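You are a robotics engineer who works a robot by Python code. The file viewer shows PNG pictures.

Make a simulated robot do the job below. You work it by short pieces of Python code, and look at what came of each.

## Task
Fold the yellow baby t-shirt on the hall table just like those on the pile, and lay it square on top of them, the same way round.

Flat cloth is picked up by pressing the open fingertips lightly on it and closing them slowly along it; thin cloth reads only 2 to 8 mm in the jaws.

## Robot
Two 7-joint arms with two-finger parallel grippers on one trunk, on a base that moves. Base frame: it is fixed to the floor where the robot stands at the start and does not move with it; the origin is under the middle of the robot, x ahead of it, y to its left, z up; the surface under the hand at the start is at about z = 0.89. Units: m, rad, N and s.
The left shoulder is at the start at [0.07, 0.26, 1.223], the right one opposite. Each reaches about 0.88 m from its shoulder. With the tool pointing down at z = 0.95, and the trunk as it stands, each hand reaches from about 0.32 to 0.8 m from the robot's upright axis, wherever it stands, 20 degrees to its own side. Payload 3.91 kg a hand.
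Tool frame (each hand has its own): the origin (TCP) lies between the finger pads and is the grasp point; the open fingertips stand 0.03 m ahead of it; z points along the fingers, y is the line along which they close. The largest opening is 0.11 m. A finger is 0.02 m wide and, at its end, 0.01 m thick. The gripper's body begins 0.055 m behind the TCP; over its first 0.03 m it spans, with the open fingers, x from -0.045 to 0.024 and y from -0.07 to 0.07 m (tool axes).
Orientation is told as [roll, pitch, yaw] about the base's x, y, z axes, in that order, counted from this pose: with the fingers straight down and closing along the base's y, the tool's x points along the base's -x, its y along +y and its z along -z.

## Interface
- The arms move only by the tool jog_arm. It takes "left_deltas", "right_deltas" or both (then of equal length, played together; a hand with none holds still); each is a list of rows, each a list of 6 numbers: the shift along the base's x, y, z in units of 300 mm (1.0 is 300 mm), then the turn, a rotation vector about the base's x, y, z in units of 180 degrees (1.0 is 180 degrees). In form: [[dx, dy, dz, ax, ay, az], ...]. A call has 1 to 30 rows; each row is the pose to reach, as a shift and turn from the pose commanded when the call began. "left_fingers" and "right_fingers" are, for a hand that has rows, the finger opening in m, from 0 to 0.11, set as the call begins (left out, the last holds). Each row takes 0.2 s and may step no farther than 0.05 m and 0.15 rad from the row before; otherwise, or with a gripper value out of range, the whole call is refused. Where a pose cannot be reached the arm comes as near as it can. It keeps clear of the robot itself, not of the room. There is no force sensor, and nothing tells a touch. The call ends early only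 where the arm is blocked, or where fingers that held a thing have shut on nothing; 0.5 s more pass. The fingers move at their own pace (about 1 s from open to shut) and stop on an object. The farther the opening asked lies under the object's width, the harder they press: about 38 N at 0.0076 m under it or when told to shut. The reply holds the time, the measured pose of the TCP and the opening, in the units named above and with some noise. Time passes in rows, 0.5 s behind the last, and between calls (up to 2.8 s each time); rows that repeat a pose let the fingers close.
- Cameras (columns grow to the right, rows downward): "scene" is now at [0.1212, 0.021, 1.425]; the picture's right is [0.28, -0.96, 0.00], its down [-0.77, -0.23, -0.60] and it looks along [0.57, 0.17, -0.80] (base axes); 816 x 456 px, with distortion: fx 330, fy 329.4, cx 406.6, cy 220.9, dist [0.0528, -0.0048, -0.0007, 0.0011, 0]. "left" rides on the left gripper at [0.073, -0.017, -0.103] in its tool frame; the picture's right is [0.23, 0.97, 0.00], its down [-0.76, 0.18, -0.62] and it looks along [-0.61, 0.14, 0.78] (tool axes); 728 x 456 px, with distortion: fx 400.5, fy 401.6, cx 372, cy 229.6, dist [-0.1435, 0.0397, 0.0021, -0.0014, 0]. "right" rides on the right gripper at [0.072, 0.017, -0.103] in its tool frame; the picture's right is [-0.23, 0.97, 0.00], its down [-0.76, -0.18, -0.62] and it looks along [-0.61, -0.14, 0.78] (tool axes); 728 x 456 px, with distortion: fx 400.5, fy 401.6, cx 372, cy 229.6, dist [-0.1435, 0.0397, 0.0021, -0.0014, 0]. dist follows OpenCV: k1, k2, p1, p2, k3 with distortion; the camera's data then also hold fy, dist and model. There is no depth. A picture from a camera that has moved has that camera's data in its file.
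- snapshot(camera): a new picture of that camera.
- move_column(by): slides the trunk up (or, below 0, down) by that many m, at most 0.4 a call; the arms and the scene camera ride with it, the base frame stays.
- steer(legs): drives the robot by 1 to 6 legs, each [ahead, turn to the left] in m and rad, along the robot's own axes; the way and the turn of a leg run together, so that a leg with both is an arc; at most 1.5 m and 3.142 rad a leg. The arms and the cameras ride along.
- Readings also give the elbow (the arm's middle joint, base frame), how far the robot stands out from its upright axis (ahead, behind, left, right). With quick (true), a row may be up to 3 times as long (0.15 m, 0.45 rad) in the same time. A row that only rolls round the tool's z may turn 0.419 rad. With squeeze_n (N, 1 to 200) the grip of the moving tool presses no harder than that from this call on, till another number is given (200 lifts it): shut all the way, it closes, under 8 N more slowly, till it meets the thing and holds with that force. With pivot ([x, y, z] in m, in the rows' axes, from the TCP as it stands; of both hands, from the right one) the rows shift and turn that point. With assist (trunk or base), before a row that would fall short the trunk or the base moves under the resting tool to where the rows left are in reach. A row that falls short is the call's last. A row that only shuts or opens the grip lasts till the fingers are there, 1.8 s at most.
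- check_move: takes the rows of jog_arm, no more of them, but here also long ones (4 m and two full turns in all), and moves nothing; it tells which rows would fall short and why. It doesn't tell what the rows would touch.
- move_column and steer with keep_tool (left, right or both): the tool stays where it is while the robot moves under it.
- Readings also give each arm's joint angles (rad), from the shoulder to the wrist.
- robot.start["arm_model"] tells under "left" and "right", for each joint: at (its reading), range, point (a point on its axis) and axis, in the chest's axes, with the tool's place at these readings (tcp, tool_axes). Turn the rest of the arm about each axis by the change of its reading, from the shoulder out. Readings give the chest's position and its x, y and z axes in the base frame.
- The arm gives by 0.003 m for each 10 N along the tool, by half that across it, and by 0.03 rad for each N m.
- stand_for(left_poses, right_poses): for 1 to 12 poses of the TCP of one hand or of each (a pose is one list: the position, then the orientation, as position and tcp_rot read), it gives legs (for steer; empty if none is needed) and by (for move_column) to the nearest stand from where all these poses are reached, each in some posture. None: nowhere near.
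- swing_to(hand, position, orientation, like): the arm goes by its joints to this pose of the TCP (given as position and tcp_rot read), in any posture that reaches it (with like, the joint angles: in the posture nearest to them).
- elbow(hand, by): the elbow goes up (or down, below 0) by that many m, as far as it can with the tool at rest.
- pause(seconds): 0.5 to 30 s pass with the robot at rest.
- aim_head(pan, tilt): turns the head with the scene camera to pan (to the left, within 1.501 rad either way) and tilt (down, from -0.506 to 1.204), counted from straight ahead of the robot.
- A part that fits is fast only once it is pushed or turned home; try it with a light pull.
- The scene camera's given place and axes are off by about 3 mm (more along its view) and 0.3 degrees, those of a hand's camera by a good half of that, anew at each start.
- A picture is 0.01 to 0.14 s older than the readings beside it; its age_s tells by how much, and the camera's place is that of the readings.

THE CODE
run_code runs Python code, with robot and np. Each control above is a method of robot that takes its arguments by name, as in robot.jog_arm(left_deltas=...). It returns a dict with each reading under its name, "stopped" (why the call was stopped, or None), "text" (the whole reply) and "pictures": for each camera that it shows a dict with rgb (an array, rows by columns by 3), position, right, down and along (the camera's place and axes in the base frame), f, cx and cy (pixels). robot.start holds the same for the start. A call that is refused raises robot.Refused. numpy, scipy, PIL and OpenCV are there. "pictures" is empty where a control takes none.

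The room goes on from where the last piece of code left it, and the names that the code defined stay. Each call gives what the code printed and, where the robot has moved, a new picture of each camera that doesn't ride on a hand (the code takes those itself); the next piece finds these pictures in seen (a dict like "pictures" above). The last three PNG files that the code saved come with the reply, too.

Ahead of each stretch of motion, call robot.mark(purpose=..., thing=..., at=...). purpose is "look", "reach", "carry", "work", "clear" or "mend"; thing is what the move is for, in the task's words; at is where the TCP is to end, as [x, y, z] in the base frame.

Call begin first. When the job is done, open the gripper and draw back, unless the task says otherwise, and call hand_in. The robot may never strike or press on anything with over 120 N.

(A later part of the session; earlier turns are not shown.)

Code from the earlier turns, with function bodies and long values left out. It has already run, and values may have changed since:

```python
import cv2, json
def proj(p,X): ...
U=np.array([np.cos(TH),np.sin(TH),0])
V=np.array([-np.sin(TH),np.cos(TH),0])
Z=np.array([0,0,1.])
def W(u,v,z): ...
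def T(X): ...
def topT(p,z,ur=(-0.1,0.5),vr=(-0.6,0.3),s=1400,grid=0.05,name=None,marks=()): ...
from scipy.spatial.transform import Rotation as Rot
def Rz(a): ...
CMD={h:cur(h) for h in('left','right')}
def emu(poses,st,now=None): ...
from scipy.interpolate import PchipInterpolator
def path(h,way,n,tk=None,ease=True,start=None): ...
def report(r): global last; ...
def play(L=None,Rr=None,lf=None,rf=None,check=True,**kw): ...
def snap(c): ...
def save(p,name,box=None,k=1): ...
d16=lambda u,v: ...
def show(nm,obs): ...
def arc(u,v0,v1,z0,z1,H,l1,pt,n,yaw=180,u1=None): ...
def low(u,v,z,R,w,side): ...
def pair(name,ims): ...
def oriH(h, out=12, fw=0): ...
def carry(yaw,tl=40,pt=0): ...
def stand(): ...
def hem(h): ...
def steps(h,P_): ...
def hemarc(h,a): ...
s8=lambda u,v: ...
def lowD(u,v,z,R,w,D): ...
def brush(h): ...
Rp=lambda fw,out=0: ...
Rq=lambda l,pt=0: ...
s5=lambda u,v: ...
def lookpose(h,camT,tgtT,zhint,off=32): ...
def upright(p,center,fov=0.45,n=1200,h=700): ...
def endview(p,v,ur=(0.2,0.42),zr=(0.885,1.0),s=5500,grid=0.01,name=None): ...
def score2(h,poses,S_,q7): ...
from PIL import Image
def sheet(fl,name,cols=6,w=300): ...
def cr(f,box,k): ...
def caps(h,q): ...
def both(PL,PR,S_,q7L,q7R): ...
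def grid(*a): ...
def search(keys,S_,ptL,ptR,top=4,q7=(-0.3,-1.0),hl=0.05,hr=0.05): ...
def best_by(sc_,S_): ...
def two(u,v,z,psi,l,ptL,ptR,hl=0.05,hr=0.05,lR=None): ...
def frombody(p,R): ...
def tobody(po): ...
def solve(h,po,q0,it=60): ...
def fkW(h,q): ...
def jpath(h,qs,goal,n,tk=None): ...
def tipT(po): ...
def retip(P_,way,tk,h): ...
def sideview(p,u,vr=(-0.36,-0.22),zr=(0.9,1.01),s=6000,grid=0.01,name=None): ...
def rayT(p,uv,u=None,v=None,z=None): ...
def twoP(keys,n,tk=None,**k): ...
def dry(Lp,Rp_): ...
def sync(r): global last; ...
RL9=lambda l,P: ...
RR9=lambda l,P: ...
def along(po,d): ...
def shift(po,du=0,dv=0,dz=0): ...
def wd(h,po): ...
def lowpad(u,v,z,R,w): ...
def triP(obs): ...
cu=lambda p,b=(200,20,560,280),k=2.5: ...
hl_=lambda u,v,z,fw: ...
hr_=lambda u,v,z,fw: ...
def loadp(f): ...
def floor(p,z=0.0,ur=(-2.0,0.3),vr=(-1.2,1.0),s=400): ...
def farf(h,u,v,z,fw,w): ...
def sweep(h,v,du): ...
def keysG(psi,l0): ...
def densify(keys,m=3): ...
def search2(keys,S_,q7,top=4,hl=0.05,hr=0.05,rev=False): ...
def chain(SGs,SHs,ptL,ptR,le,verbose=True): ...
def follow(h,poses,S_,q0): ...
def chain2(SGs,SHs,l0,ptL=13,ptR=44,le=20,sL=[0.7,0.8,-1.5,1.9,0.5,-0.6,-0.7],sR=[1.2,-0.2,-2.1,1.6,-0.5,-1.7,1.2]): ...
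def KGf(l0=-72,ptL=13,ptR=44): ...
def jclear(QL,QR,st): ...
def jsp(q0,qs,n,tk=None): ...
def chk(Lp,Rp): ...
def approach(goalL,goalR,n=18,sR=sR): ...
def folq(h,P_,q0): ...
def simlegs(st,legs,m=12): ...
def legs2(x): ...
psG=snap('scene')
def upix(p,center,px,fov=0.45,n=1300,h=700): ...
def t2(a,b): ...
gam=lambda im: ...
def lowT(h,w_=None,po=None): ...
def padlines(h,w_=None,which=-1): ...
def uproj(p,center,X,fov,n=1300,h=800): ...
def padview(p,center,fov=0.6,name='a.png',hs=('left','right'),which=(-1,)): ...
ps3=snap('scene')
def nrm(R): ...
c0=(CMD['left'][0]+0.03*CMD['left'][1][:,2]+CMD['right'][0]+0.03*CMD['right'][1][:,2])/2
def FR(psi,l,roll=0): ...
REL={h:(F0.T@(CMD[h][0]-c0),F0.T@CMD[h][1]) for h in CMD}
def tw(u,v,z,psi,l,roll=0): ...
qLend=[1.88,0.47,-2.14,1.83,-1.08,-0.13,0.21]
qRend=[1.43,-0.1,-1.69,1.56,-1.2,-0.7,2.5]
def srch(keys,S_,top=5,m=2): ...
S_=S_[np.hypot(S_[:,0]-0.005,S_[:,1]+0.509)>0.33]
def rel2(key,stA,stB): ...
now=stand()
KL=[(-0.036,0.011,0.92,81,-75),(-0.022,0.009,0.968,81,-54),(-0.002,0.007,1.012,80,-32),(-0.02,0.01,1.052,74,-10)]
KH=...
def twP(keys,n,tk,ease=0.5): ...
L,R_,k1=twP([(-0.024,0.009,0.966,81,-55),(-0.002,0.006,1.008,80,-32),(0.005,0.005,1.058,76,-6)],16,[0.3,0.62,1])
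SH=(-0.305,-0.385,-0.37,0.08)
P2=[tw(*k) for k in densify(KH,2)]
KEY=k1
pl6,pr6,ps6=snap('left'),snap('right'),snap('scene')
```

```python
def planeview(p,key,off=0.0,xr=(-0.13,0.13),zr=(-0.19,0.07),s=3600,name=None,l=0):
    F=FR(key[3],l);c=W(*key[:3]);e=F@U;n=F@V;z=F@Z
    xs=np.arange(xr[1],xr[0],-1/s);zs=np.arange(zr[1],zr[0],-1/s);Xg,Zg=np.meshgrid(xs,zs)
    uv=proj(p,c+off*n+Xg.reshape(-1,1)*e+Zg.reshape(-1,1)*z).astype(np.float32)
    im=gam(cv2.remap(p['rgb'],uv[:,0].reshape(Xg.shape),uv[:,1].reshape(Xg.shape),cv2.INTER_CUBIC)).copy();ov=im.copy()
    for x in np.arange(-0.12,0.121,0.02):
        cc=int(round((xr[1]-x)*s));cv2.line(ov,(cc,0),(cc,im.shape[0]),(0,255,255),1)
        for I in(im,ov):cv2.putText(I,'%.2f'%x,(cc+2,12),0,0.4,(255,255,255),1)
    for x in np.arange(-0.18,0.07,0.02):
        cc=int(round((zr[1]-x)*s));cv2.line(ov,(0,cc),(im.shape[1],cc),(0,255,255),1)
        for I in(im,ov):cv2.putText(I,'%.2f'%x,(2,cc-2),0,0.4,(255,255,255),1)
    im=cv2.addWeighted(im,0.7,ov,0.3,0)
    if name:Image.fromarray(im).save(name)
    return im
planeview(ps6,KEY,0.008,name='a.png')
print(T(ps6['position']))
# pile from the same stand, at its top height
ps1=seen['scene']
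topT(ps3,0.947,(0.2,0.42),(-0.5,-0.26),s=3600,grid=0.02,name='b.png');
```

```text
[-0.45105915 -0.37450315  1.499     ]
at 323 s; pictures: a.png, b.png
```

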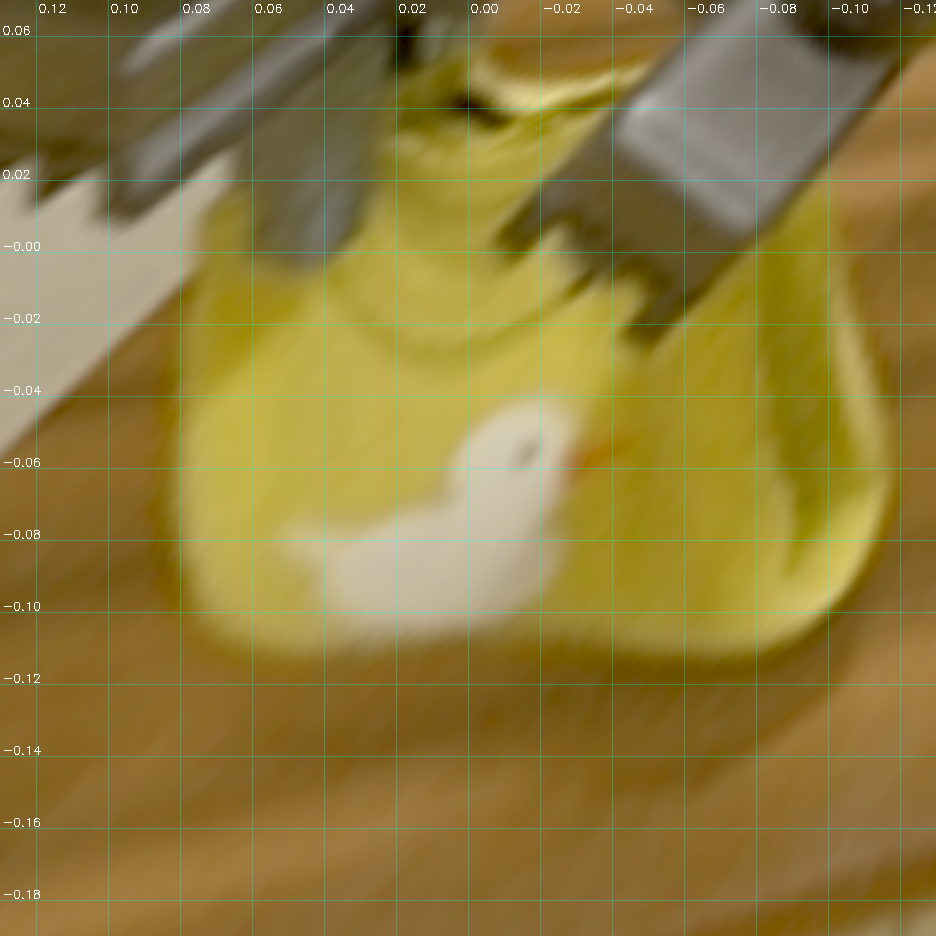

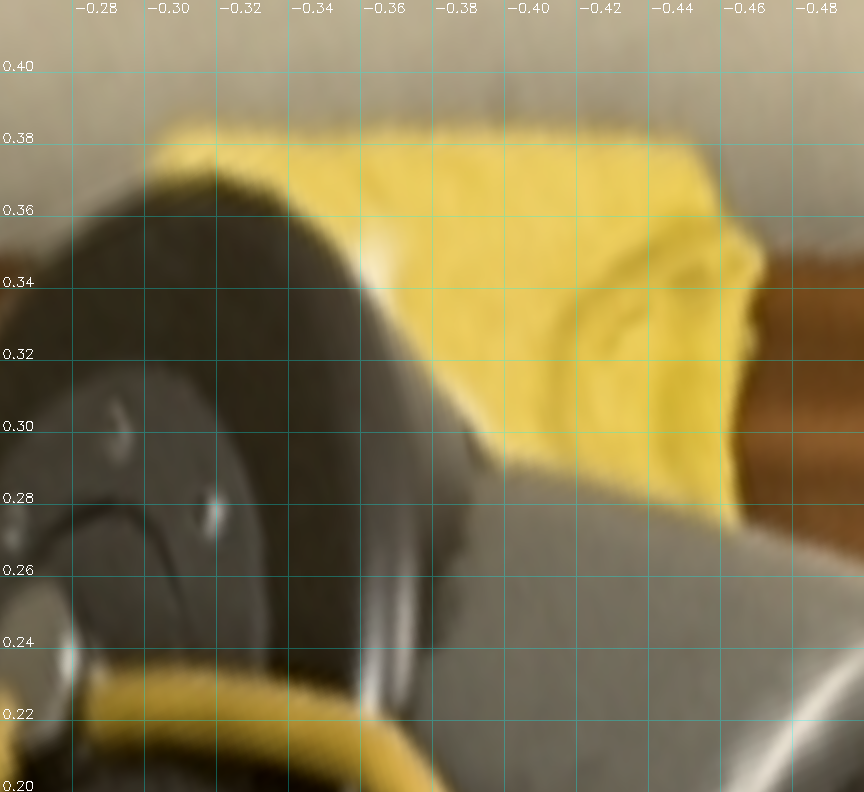

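```python
p0=robot.start['pictures']['scene']
topT(p0,0.893,(-0.06,0.45),(-0.3,0.26),s=2000,grid=0.02,name='a.png')
topT(psG if False else p0,0.947,(0.2,0.42),(-0.5,-0.26),s=3600,grid=0.02,name='b.png')
pics={k:v for k,v in globals().items() if isinstance(v,dict) and 'rgb' in v and 'position' in v}
for k,v in pics.items():
    c=T(v['position']);d=np.array(v['along'])@np.c_[U,V,Z]
    if c[1]<-0.15 and c[0]>-0.2: print(k,c.round(2),d.round(2),v['rgb'].shape[1])
```

```text
pr [-0.11 -0.16  1.05] [-0.04  0.76 -0.64] 728
p [ 0.14 -0.31  1.22] [-0.23  0.58 -0.78] 728
pa [ 0.18 -0.69  0.99] [0.44 0.89 0.06] 728
pr2 [-0.09 -0.17  0.88] [0.32 0.94 0.1 ] 728
pr3 [-0.1  -0.16  0.94] [0.33 0.94 0.1 ] 728
pr4 [-0.11 -0.16  0.92] [0.32 0.94 0.1 ] 728
pr5 [-0.11 -0.16  0.92] [0.32 0.94 0.1 ] 728
pr6 [-0.06 -0.17  1.1 ] [ 0.38  0.92 -0.12] 728
at 323 s; pictures: a.png, b.png
```

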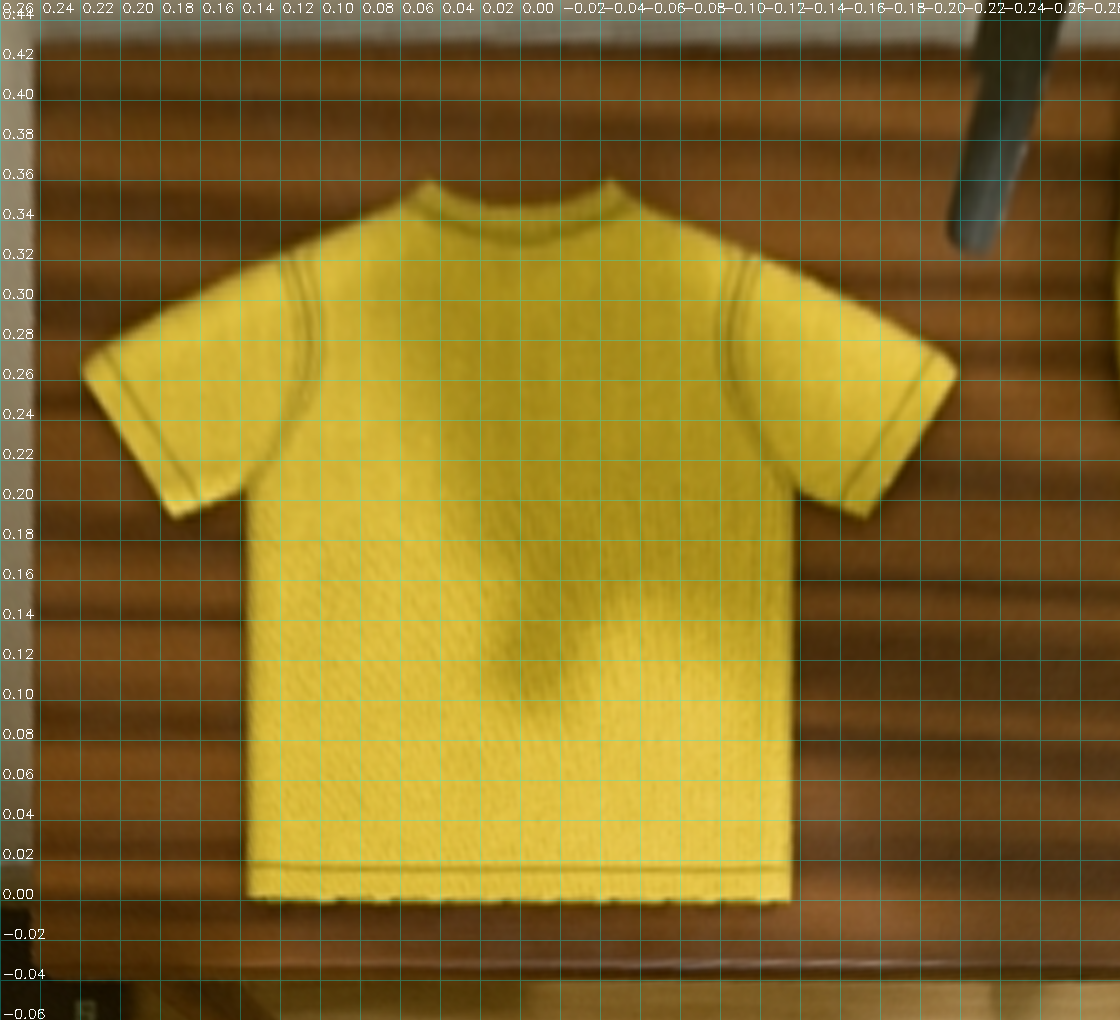

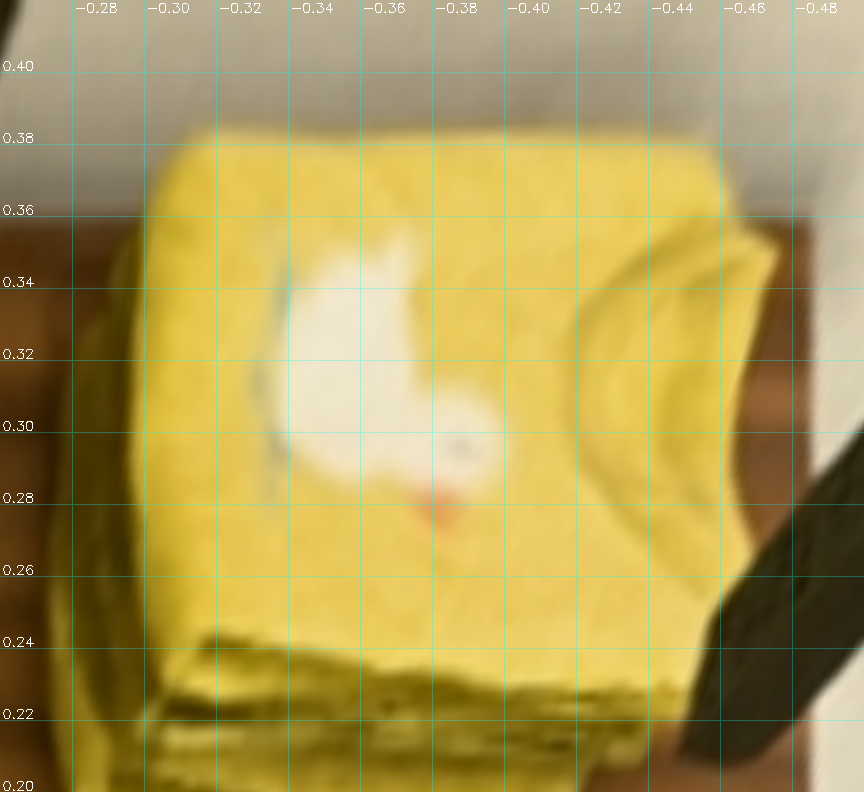

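```python
now=stand()
for hd in(-0.33,-0.38,-0.43):
  for v0 in(-0.335,-0.355):
    SH=(-0.305,-0.385,hd,0.08);le=28
    KH=[(0.304,v0,1.05,-1,3),(0.304,-0.372,1.015,-1,14),(0.304,-0.405,0.985,-2,24),(0.304,-0.435,0.975,-2,le),(0.304,-0.49,0.972,-2,le-6)]
    k0=rel2(KH[0],SH,now)
    L,R_,_=twP([k0],8,[1])
    P2=[tw(*k) for k in densify(KH,2)][1:]
    m,q=follow('right',[tw(*KH[0])[1]],np.array([SH]),qRend)
    print(hd,v0,np.round(k0,3),m.round(2),chk(L+emu([p[0] for p in P2],SH,now),R_+emu([p[1] for p in P2],SH,now))[:260])
```

```text
-0.33 -0.335 [-0.19   0.058  1.049 47.506  3.   ] [[-0.05]] right hand would fall short: row 8 (row 8: joint 2, 5 at its end (1 is at the shoulder); short by 0.007 m and 0.017 rad; another posture of the arm reaches the last pose; )
-0.33 -0.355 [-1.7500e-01  4.5000e-02  1.0490e+00  4.7506e+01  3.0000e+00] [[-0.02]] every row is in reach
-0.38 -0.335 [-0.215  0.076  1.049 50.371  3.   ] [[-0.05]] right hand would fall short: row 7, 8 (row 7: joint 2 at its end (1 is at the shoulder); short by 0.006 m and 0.017 rad; another posture of the arm reaches the last pose; )
-0.38 -0.355 [-0.199  0.063  1.049 50.371  3.   ] [[-0.01]] right hand would fall short: row 8 (row 8: joint 2, 5 at its end (1 is at the shoulder); short by 0.006 m and 0.017 rad; another posture of the arm reaches the last pose; )
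-0.43 -0.335 [-0.241  0.092  1.049 53.236  3.   ] [[-0.07]] right hand would fall short: row 7, 8 (row 7: joint 2 at its end (1 is at the shoulder); short by 0.029 m and 0.035 rad; another posture of the arm reaches the last pose; )
-0.43 -0.355 [-0.225  0.08   1.049 53.236  3.   ] [[-0.05]] right hand would fall short: row 7, 8 (row 7: joint 2 at its end (1 is at the shoulder); short by 0.004 m and 0.0 rad; another posture of the arm reaches the last pose; )
at 323 s; pictures: scene
```

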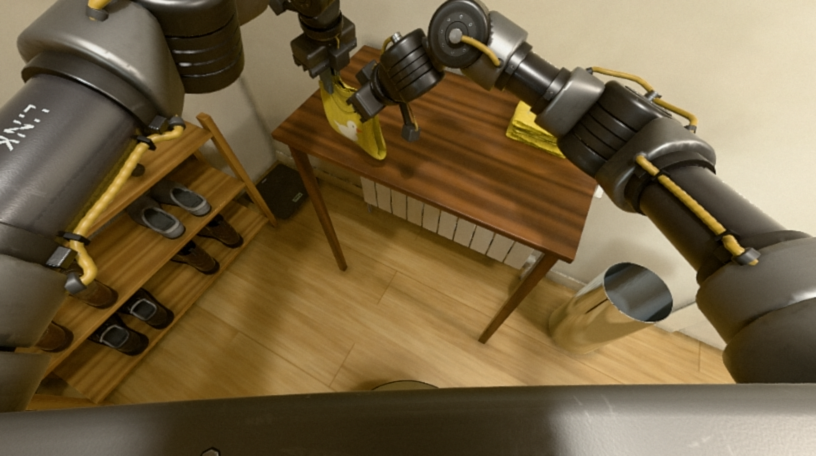

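```python
for uu,vv,hd in((-0.305,-0.385,-0.33),(-0.305,-0.35,-0.40),(-0.305,-0.32,-0.48),(-0.32,-0.36,-0.38)):
  for v0,l1 in((-0.35,12),(-0.365,10)):
    SH=(uu,vv,hd,0.08);le=28
    KH=[(0.304,v0,1.048,-1,l1),(0.304,-0.378,1.012,-1,19),(0.304,-0.405,0.985,-2,25),(0.304,-0.435,0.975,-2,le),(0.304,-0.49,0.972,-2,le-6)]
    k0=rel2(KH[0],SH,now)
    L,R_,_=twP([k0],8,[1])
    P2=[tw(*k) for k in densify(KH,2)]
    m,q=follow('right',[p[1] for p in P2],np.array([SH]),qRend);m2,q2=follow('left',[p[0] for p in P2],np.array([SH]),qLend)
    print(SH,v0,np.round(k0,2),m[0,::2].round(2),m2[0,::2].round(2),chk(L+emu([p[0] for p in P2[1:]],SH,now),R_+emu([p[1] for p in P2[1:]],SH,now))[:160])
```

```text
(-0.305, -0.385, -0.33, 0.08) -0.35 [-0.18  0.05  1.05 47.51 12.  ] [0.1  0.27 0.41 0.51 0.59] [0.27 0.22 0.14 0.07 0.06] every row is in reach
(-0.305, -0.385, -0.33, 0.08) -0.365 [-1.700e-01  4.000e-02  1.050e+00  4.751e+01  1.000e+01] [0.1  0.27 0.41 0.51 0.59] [0.29 0.22 0.14 0.07 0.06] every row is in reach
(-0.305, -0.35, -0.4, 0.08) -0.35 [-1.900e-01  5.000e-02  1.050e+00  5.152e+01  1.200e+01] [0.13 0.29 0.42 0.52 0.6 ] [0.26 0.21 0.13 0.05 0.04] every row is in reach
(-0.305, -0.35, -0.4, 0.08) -0.365 [-1.700e-01  4.000e-02  1.050e+00  5.152e+01  1.000e+01] [0.15 0.29 0.42 0.52 0.6 ] [0.28 0.21 0.13 0.05 0.04] every row is in reach
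(-0.305, -0.32, -0.48, 0.08) -0.35 [-0.2   0.06  1.05 56.1  12.  ] [0.13 0.29 0.4  0.49 0.57] [0.25 0.2  0.13 0.05 0.03] every row is in reach
(-0.305, -0.32, -0.48, 0.08) -0.365 [-0.19  0.06  1.05 56.1  10.  ] [0.15 0.29 0.4  0.49 0.57] [0.27 0.2  0.13 0.05 0.03] every row is in reach
(-0.32, -0.36, -0.38, 0.08) -0.35 [-0.17  0.06  1.05 50.37 12.  ] [0.12 0.28 0.4  0.5  0.58] [ 0.26  0.2   0.12  0.04 -0.  ] every row is in reach
(-0.32, -0.36, -0.38, 0.08) -0.365 [-1.600e-01  5.000e-02  1.050e+00  5.037e+01  1.000e+01] [0.14 0.28 0.4  0.5  0.58] [ 0.28  0.2   0.12  0.04 -0.  ] every row is in reach
at 323 s; pictures: scene
```

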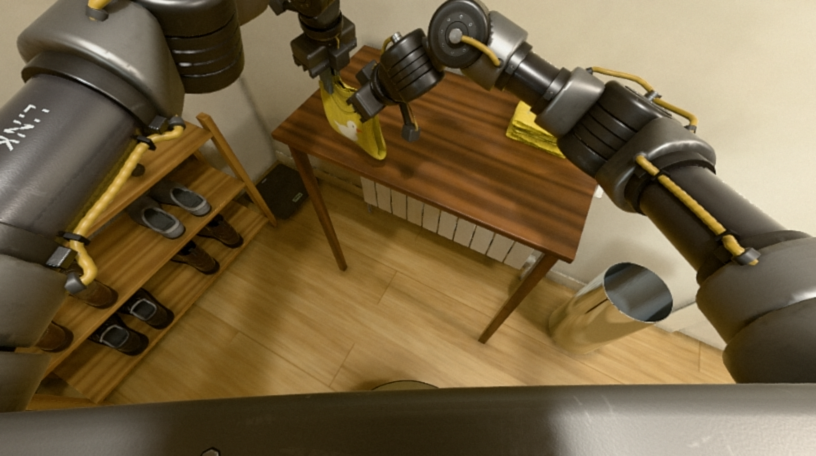

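```python
SH=(-0.308,-0.38,-0.365,0.08);le=27
KH=[(0.304,-0.355,1.05,-1,12),(0.304,-0.38,1.012,-1,19),(0.304,-0.405,0.985,-2,24),(0.304,-0.435,0.975,-2,le),(0.304,-0.49,0.972,-2,le-6)]
k0=rel2(KH[0],SH,now);k0=k0[:2]+(1.056,)+k0[3:]
L,R_,k1=twP([k0],11,[1])
P2=[tw(*k) for k in densify(KH,2)]
print(np.round(k0,3),steps('left',L),steps('right',R_),chk(L+emu([p[0] for p in P2[1:]],SH,now),R_+emu([p[1] for p in P2[1:]],SH,now))[:160])
d=np.array(SH[:2])-now[:2];a=2*(np.arctan2(d[1],d[0])-now[2]);s=np.linalg.norm(d)*(a/2)/np.sin(a/2)
tr_=simlegs(now,[[s,a]],8);print(round(s,3),round(a,3))
for t_ in tr_: print(t_.round(3),np.round(rel2(k0,now,tuple(t_)+(now[3],)),3))
```

```text
[-0.186  0.057  1.056 49.511 12.   ] (np.float64(0.024), np.float64(0.076)) (np.float64(0.03), np.float64(0.076)) every row is in reach
0.258 -0.625
[-0.528 -0.417  0.438] [-1.2100e-01  4.1000e-02  1.0560e+00  4.5032e+01  1.2000e+01]
[-0.498 -0.404  0.36 ] [-5.7000e-02  2.1000e-02  1.0560e+00  4.0552e+01  1.2000e+01]
[-0.467 -0.394  0.282] [ 6.0000e-03 -5.0000e-03  1.0560e+00  3.6072e+01  1.2000e+01]
[-0.436 -0.386  0.204] [ 0.066 -0.035  1.056 31.593 12.   ]
[-0.404 -0.381  0.126] [ 0.124 -0.07   1.056 27.113 12.   ]
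[-0.372 -0.378  0.047] [ 0.178 -0.11   1.056 22.633 12.   ]
[-0.34  -0.378 -0.031] [ 0.23  -0.153  1.056 18.154 12.   ]
[-0.308 -0.38  -0.109] [ 0.278 -0.201  1.056 13.674 12.   ]
at 323 s; pictures: scene
```

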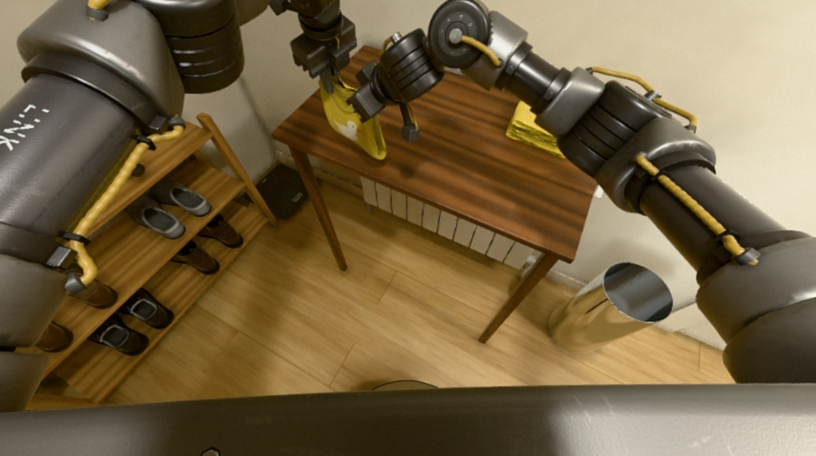

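```python
robot.mark(purpose='carry',thing='folded yellow t-shirt (to the pile)',at=[float(x) for x in tw(0.278,-0.2,1.056,13.7,12)[0][0]])
r=play(L,R_);KEY=k1
def keyfromcmd():
    F=CMD['left'][1]@REL['left'][1].T
    c=(CMD['left'][0]-F@REL['left'][0]+CMD['right'][0]-F@REL['right'][0])/2
    B=np.c_[U,V,Z];e=Rot.from_matrix(B.T@F@B).as_euler('ZYX',degrees=True)
    return tuple(T(c))+(e[0],e[2],e[1])
print(np.round(keyfromcmd(),3),np.round(KEY,3))
ps7=snap('scene');save(ps7,'a.png',(170,60,390,260),5)
st_a=stand()
r=robot.steer(legs=[[float(s),float(a)]]);sync(r);print(r['text'][:300])
print(np.round(keyfromcmd(),3),np.round(rel2(KEY,st_a,stand()),3))
ps8=snap('scene');pl8=snap('left');save(pl8,'b.png',None,1.6)
```

```text
t=325.8 stopped=None
  left tipT [-0.1613  0.0862  1.0582] w 0.0068 err_mm [-0.  -0.1 -0.4] rot_err 0.006 q [ 1.98  0.29 -2.2   1.58 -1.27  0.16 -0.03]
  right tipT [-0.2118  0.0269  1.0537] w 0.0060 err_mm [-0.5 -0.6  0.3] rot_err 0.003 q [ 1.24 -0.32 -1.24  1.42 -1.39 -1.06  2.66]
[-0.186  0.057  1.056 49.511 12.     0.   ] [-0.186  0.057  1.056 49.511 12.     0.   ]
t=328.8 stopped=None
  left tipT [ 0.3143 -0.1874  1.0579] w 0.0068 err_mm [0. 0. 0.] rot_err 0.000 q [ 1.98  0.29 -2.2   1.58 -1.27  0.16 -0.04]
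  right tipT [ 0.2397 -0.2066  1.0528] w 0.0060 err_mm [0. 0. 0.] rot_err 0.000 q [ 1.24 -0.32 -1.24  1.42 -1.39 -1.06  2.65]
stand [-0.307 -0.38  -0.103  0.08 ]
clock: 328.8
left_position: [0.6949, 0.0179, 1.0865]
left_tcp_rot: [-0.216, 0.22, -2.716]
left_width: 0.0068
left_joint angles: [1.979, 0.291, -2.203, 1.585, -1.274, 0.157, -0.037]
left_elbow: [0.505, 0.091, 1.433]
right_position: [0.6134, -0.0231, 1.0739]
right_tcp_rot: [0.288, -0.749, 0.281]
right
[ 0.277 -0.197  1.055 13.889 12.073  0.103] [ 0.278 -0.198  1.056 13.988 12.     0.   ]
at 329 s; pictures: scene, a.png, b.png
```

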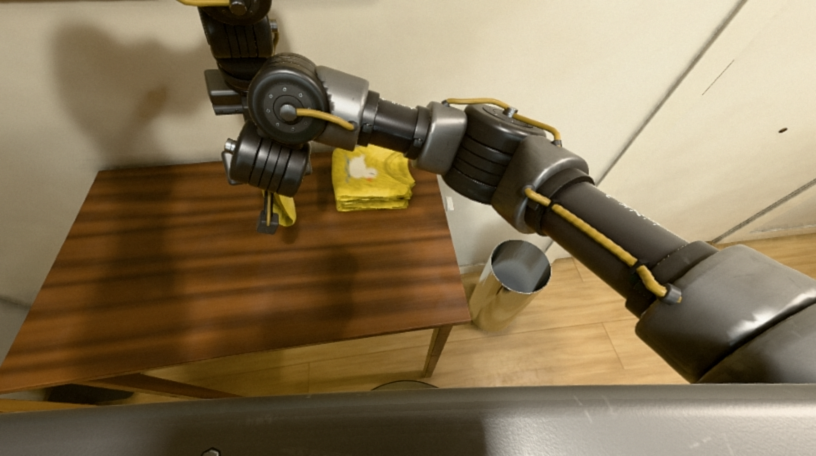

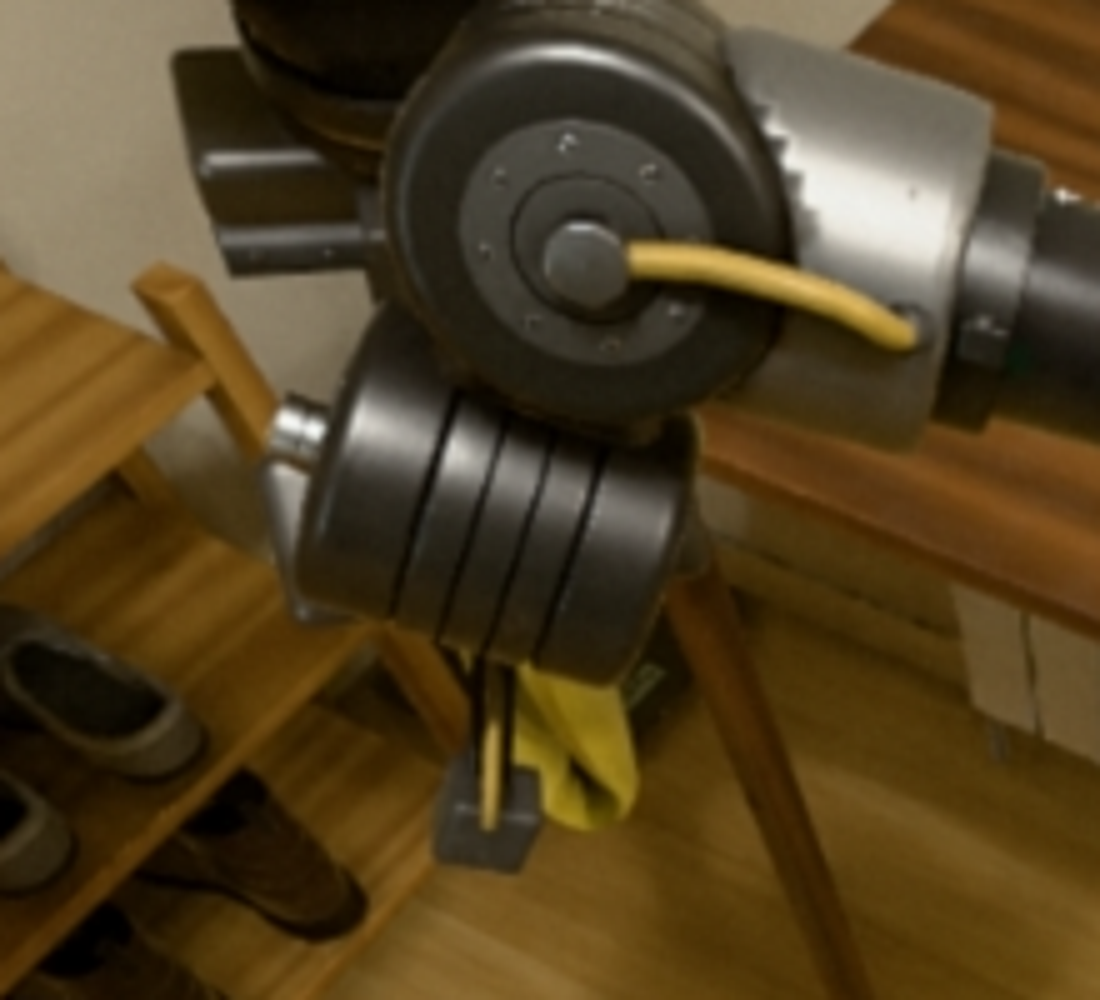

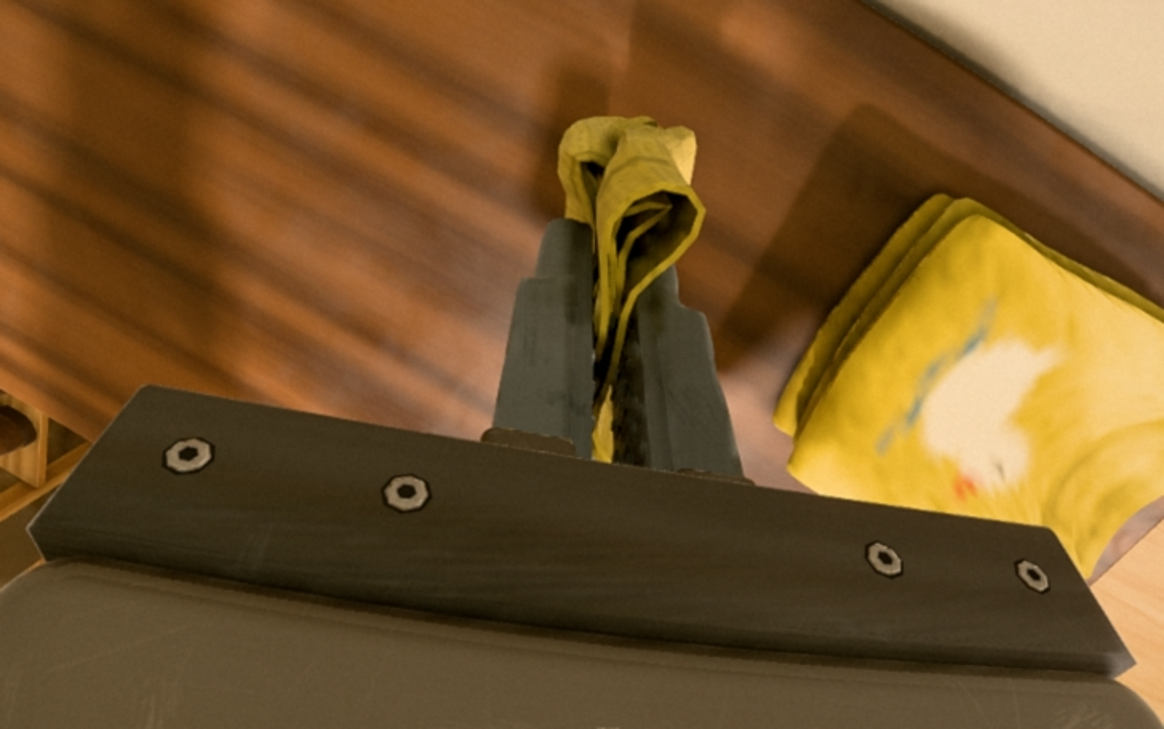

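```python
KEY=rel2(KEY,st_a,stand())
CMD['left'],CMD['right']=tw(*KEY)
a_=topT(ps8,0.947,(0.2,0.42),(-0.5,-0.14),s=3000,grid=0.02);b_=topT(pl8,0.947,(0.2,0.42),(-0.5,-0.14),s=3000,grid=0.02)
Image.fromarray(np.vstack([a_,b_])).save('a.png')
pr8=snap('right');save(pr8,'b.png',None,1.6)
print(T(pl8['position']),T(pr8['position']))
```

```text
[ 0.35775476 -0.19070588  1.2042    ] [ 0.09656693 -0.23529072  1.1016    ]
at 330 s; pictures: a.png, b.png
```

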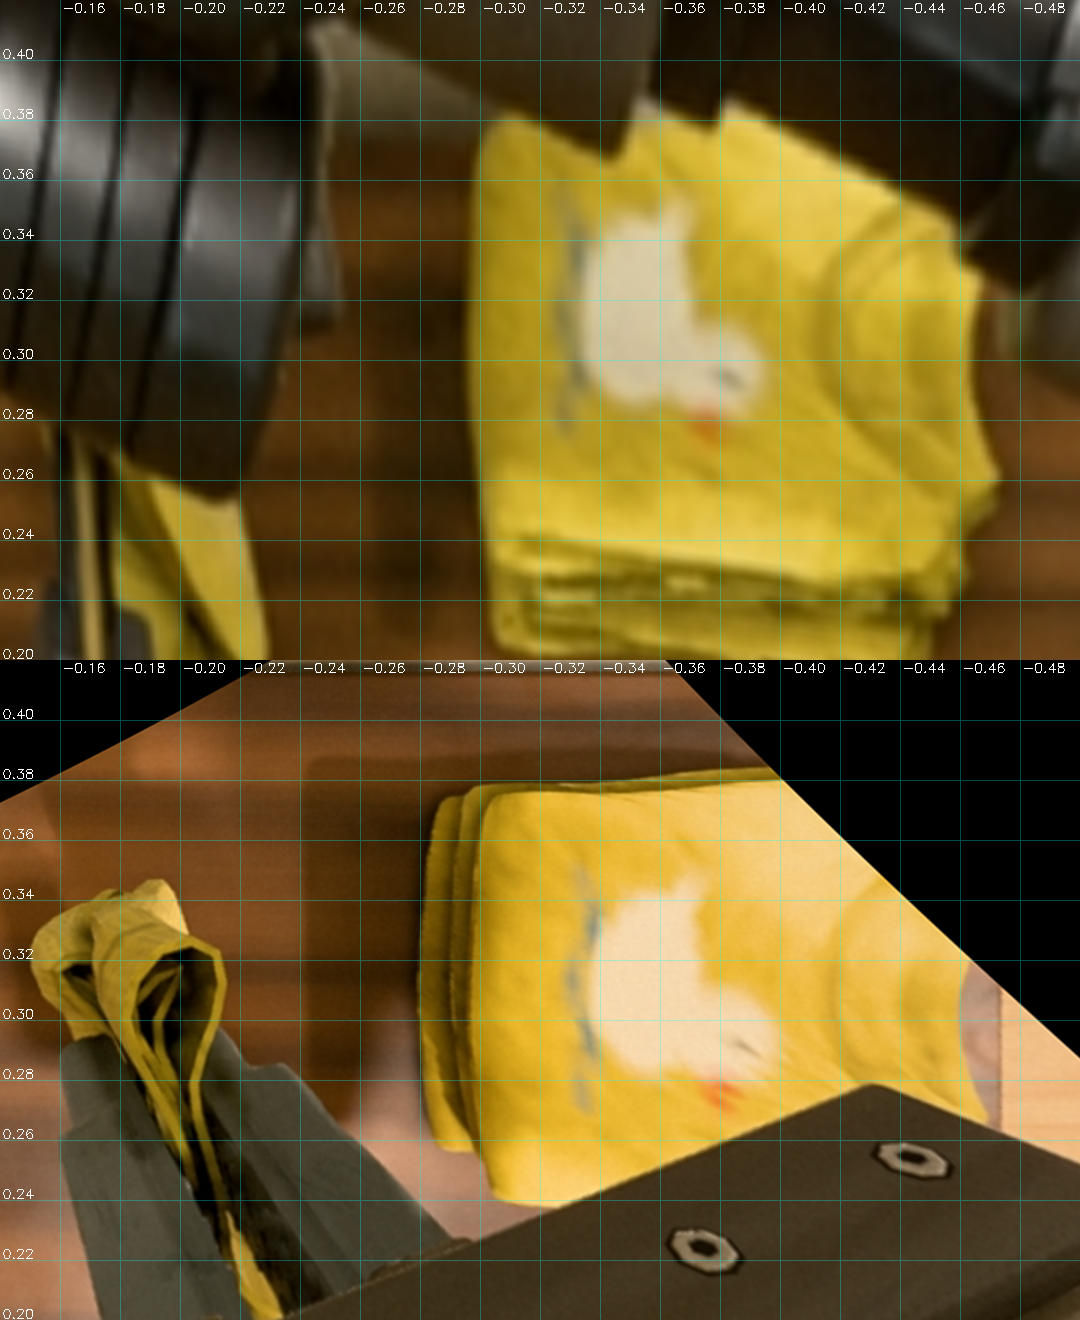

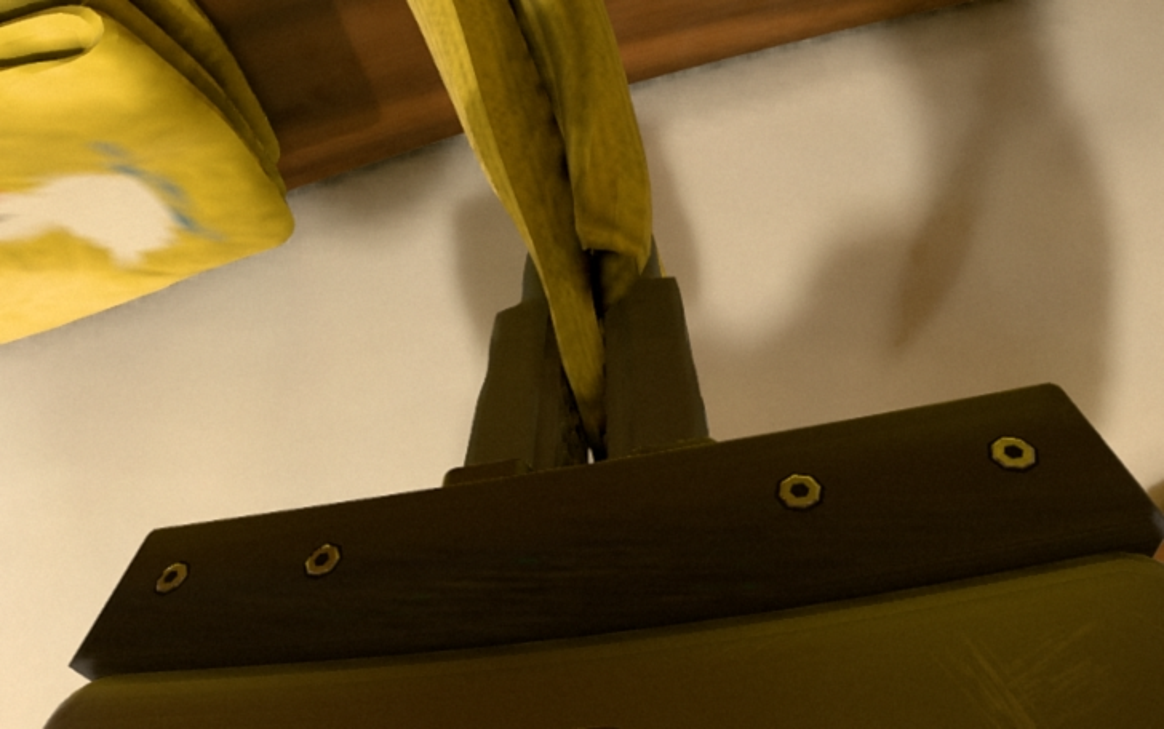

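```python
save(ps8,'a.png',(250,170,330,240),12)
e=FR(KEY[3],0)@U
for z in(0.91,0.92,0.93,0.94):
    n_=rayT(ps8,(288.5,226),z=z);f_=rayT(pl8,(690/1.6,128/1.6),z=z)
    print(z,n_,f_,((W(*n_)-W(*KEY[:3]))@e).round(3),((W(*f_)-W(*KEY[:3]))@e).round(3))
# near corner from two stands (same arm pose relative to gravity not quite): ps6
for z in(0.91,0.92,0.93,0.94):
    n_=rayT(ps6,(270+665/6,50+655/6),z=z);d_=W(*n_)-W(0.005,0.005,1.058);F=FR(76,0);print(z,n_,(d_@(F@U)).round(3),(d_@(F@V)).round(3))
```

```text
0.91 [ 0.2054 -0.1994  0.91  ] [ 0.346  -0.1926  0.91  ] -0.071 0.067
0.92 [ 0.1988 -0.2027  0.92  ] [ 0.3464 -0.1926  0.92  ] -0.078 0.068
0.93 [ 0.1921 -0.206   0.93  ] [ 0.3468 -0.1925  0.93  ] -0.085 0.068
0.94 [ 0.1854 -0.2094  0.94  ] [ 0.3472 -0.1924  0.94  ] -0.092 0.069
0.91 [ 0.01   -0.0627  0.91  ] -0.064 -0.021
0.92 [ 0.0022 -0.0679  0.92  ] -0.071 -0.015
0.93 [-0.0056 -0.0732  0.93  ] -0.078 -0.009
0.94 [-0.0135 -0.0785  0.94  ] -0.085 -0.002
at 330 s; pictures: a.png
```

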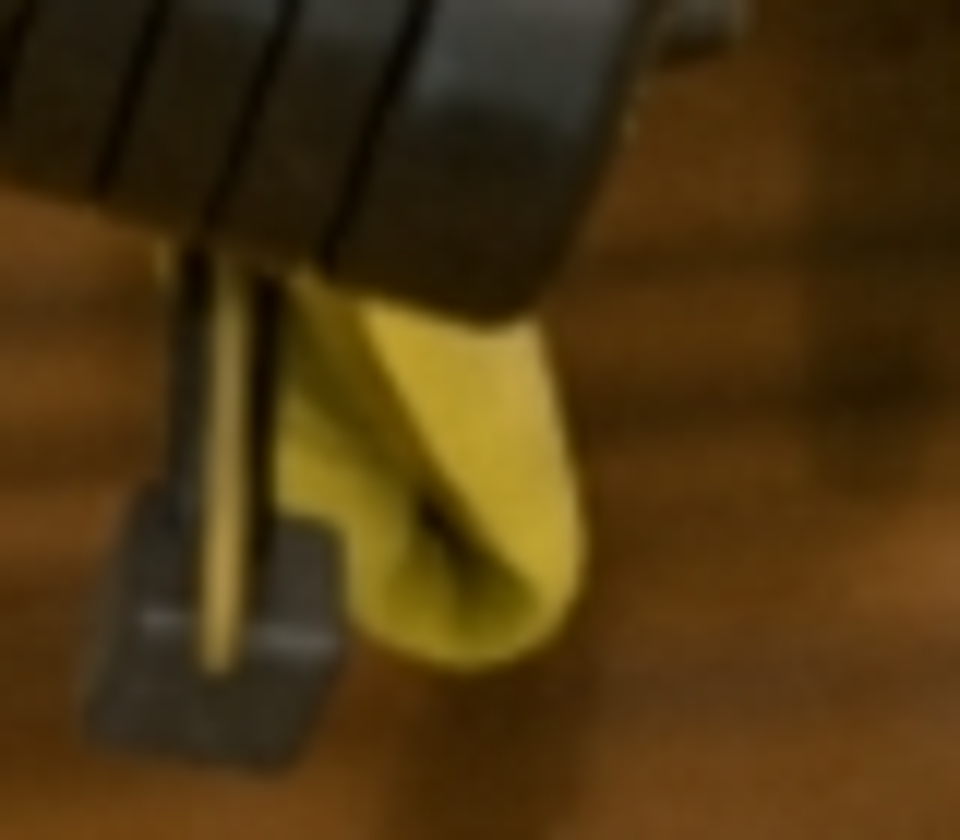

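```python
now=stand()
best=None
for turn,fw in((-0.26,0.0),(-0.26,0.006),(-0.275,0.006)):
    t_=simlegs(now,[[fw,turn]])[-1];SH=tuple(t_)+(now[3],)
    ks=rel2(KEY,now,SH)
    KH=[ks[:5],(0.312,-0.38,1.012,-1,19),(0.314,-0.405,0.985,-2,24),(0.314,-0.435,0.975,-2,27),(0.314,-0.49,0.972,-2,21)]
    P2=[tw(*k) for k in densify(KH,2)]
    print(np.round(SH,3),np.round(ks,3),chk(emu([p[0] for p in P2[1:]],SH,now),emu([p[1] for p in P2[1:]],SH,now))[:200])
```

```text
[-0.307 -0.38  -0.363  0.08 ] [ 0.305 -0.354  1.056 -0.909 12.     0.   ] every row is in reach
[-0.301 -0.381 -0.363  0.08 ] [ 0.311 -0.355  1.056 -0.909 12.     0.   ] every row is in reach
[-0.301 -0.381 -0.378  0.08 ] [ 0.311 -0.365  1.056 -1.768 12.     0.   ] every row is in reach
at 330 s; pictures: scene
```

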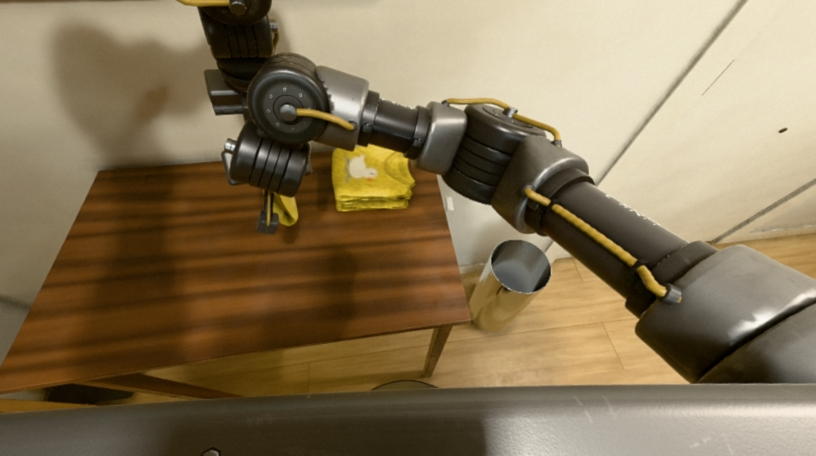

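```python
st_a=stand()
robot.mark(purpose='carry',thing='folded yellow t-shirt (onto the pile)',at=[float(x) for x in tw(0.314,-0.435,0.975,-2,27)[0][0]])
r=robot.steer(legs=[[0.004,-0.265]]);sync(r)
KEY=rel2(KEY,st_a,stand());print(np.round(KEY,3),np.round(keyfromcmd(),3))
CMD['left'],CMD['right']=tw(*KEY)
ps9,pl9,pr9=snap('scene'),snap('left'),snap('right')
save(ps9,'a.png',(210,140,350,260),8);save(pl9,'b.png',None,1.6);save(pr9,'c.png',None,1.6)
```

```text
t=331.5 stopped=None
  left tipT [ 0.346  -0.357   1.0583] w 0.0068 err_mm [0. 0. 0.] rot_err 0.000 q [ 1.98  0.29 -2.2   1.58 -1.28  0.16 -0.04]
  right tipT [ 0.2682 -0.3561  1.0531] w 0.0060 err_mm [0. 0. 0.] rot_err 0.000 q [ 1.24 -0.32 -1.24  1.42 -1.39 -1.06  2.65]
stand [-0.305 -0.379 -0.367  0.08 ]
[ 0.308 -0.356  1.056 -1.138 12.     0.   ] [ 3.0700e-01 -3.5700e-01  1.0560e+00 -1.3070e+00  1.2012e+01 -9.0000e-03]
at 332 s; pictures: scene, a.png, b.png, c.png
```

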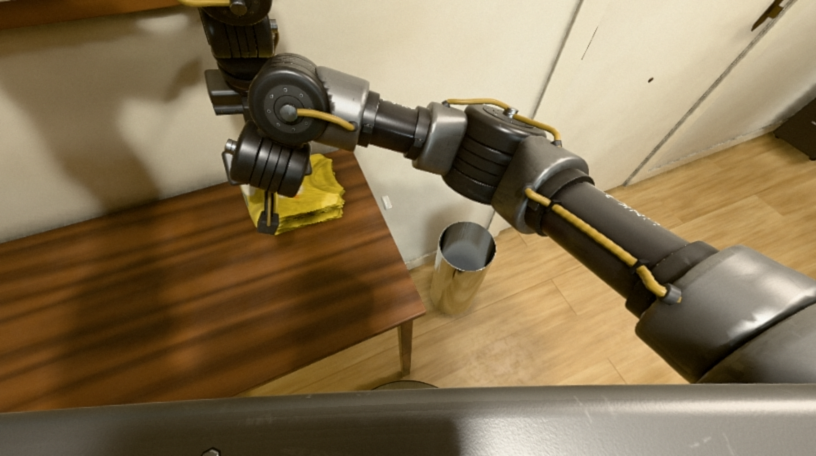

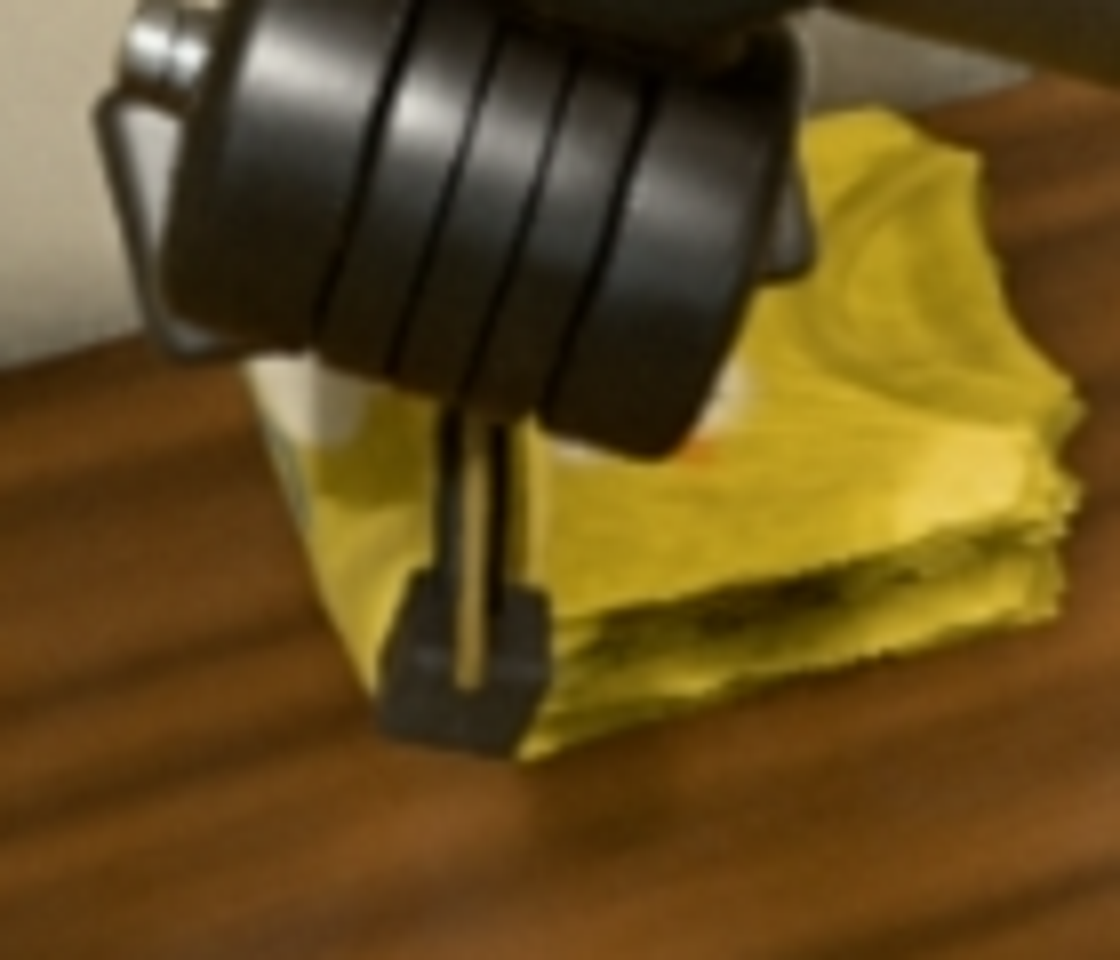

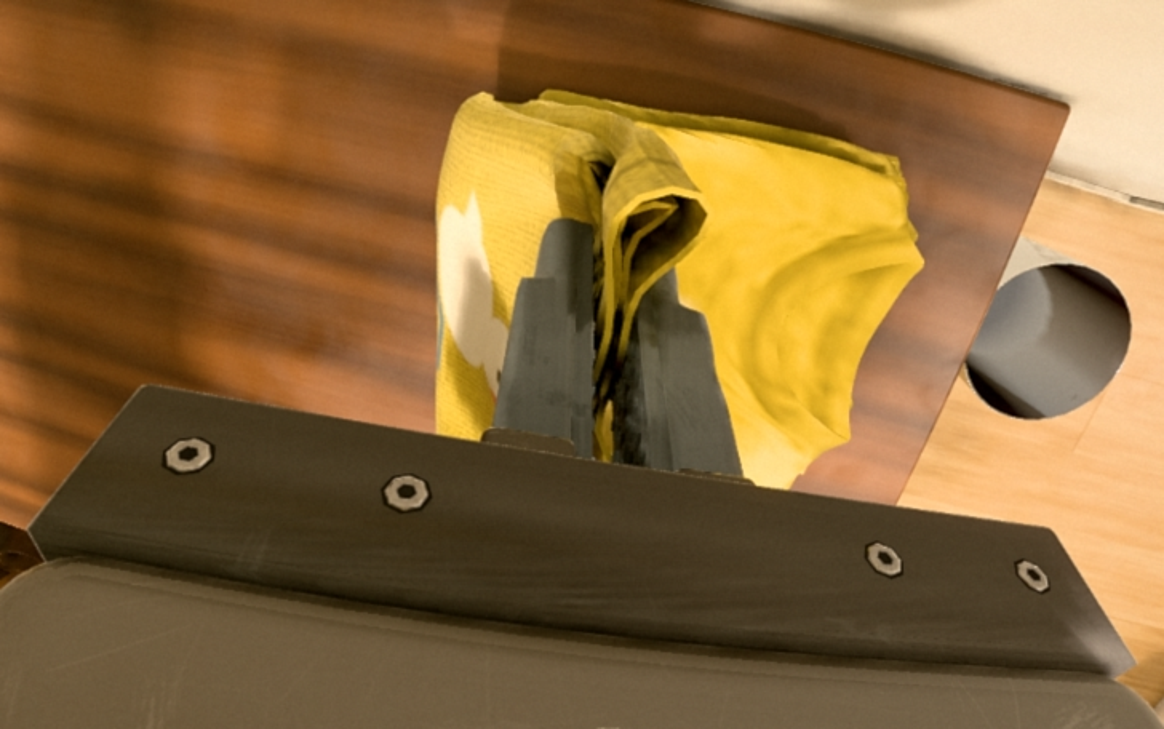

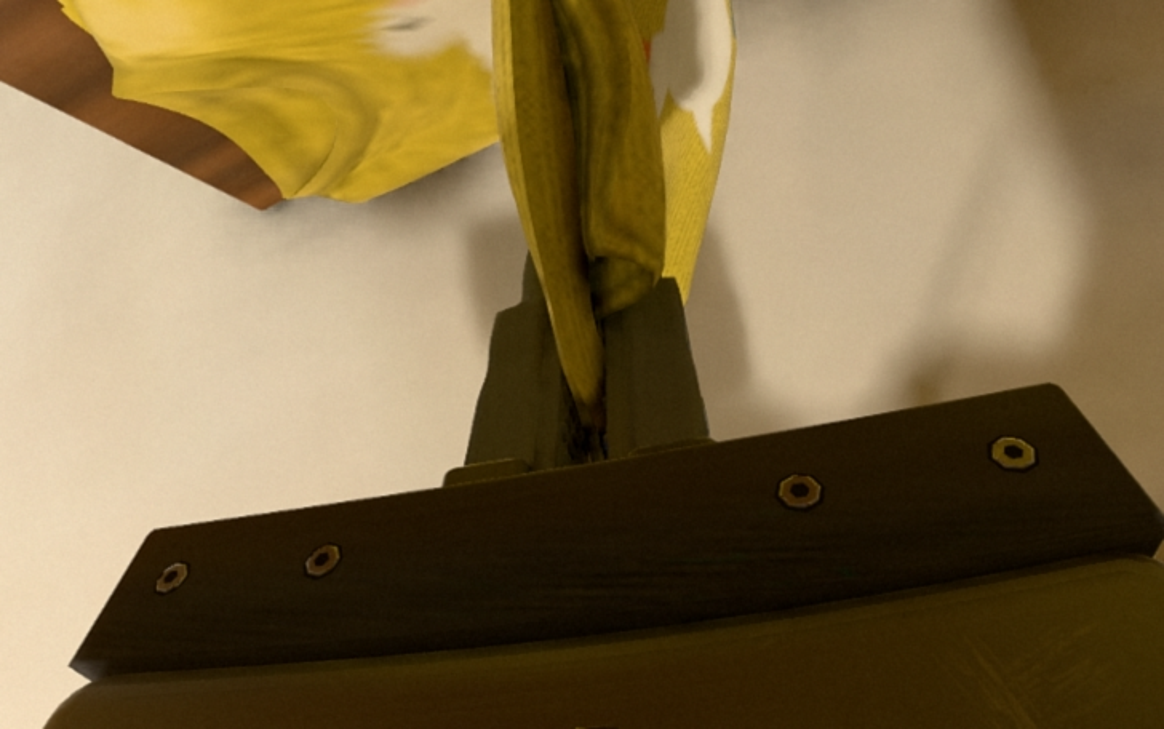

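```python
L,R_,k1=twP([(0.311,-0.386,1.028,-1.5,17),(0.313,-0.407,0.996,-2,23),(0.313,-0.418,0.979,-2,26)],11,[0.4,0.75,1])
robot.mark(purpose='carry',thing='folded yellow t-shirt (lay on the pile)',at=[float(x) for x in L[-1][0]])
r=play(L,R_);KEY=k1
ps10,pl10,pr10=snap('scene'),snap('left'),snap('right')
a_=topT(ps10,0.962,(0.2,0.42),(-0.5,-0.24),s=3000,grid=0.02);b_=topT(pl10,0.962,(0.2,0.42),(-0.5,-0.24),s=3000,grid=0.02)
Image.fromarray(np.hstack([a_,b_])).save('a.png');save(pl10,'b.png',None,1.6);save(pr10,'c.png',None,1.6)
```

```text
t=334.2 stopped=None
  left tipT [ 0.3507 -0.4217  0.9814] w 0.0068 err_mm [-0.7 -1.8 -0.1] rot_err 0.006 q [ 1.74 -0.11 -2.37  1.07 -1.36  0.26 -0.19]
  right tipT [ 0.2733 -0.4183  0.9757] w 0.0060 err_mm [-1.3 -2.2 -0.9] rot_err 0.007 q [ 1.09  0.02 -1.41  1.61 -0.71 -0.92  2.3 ]
at 334 s; pictures: scene, a.png, b.png, c.png
```

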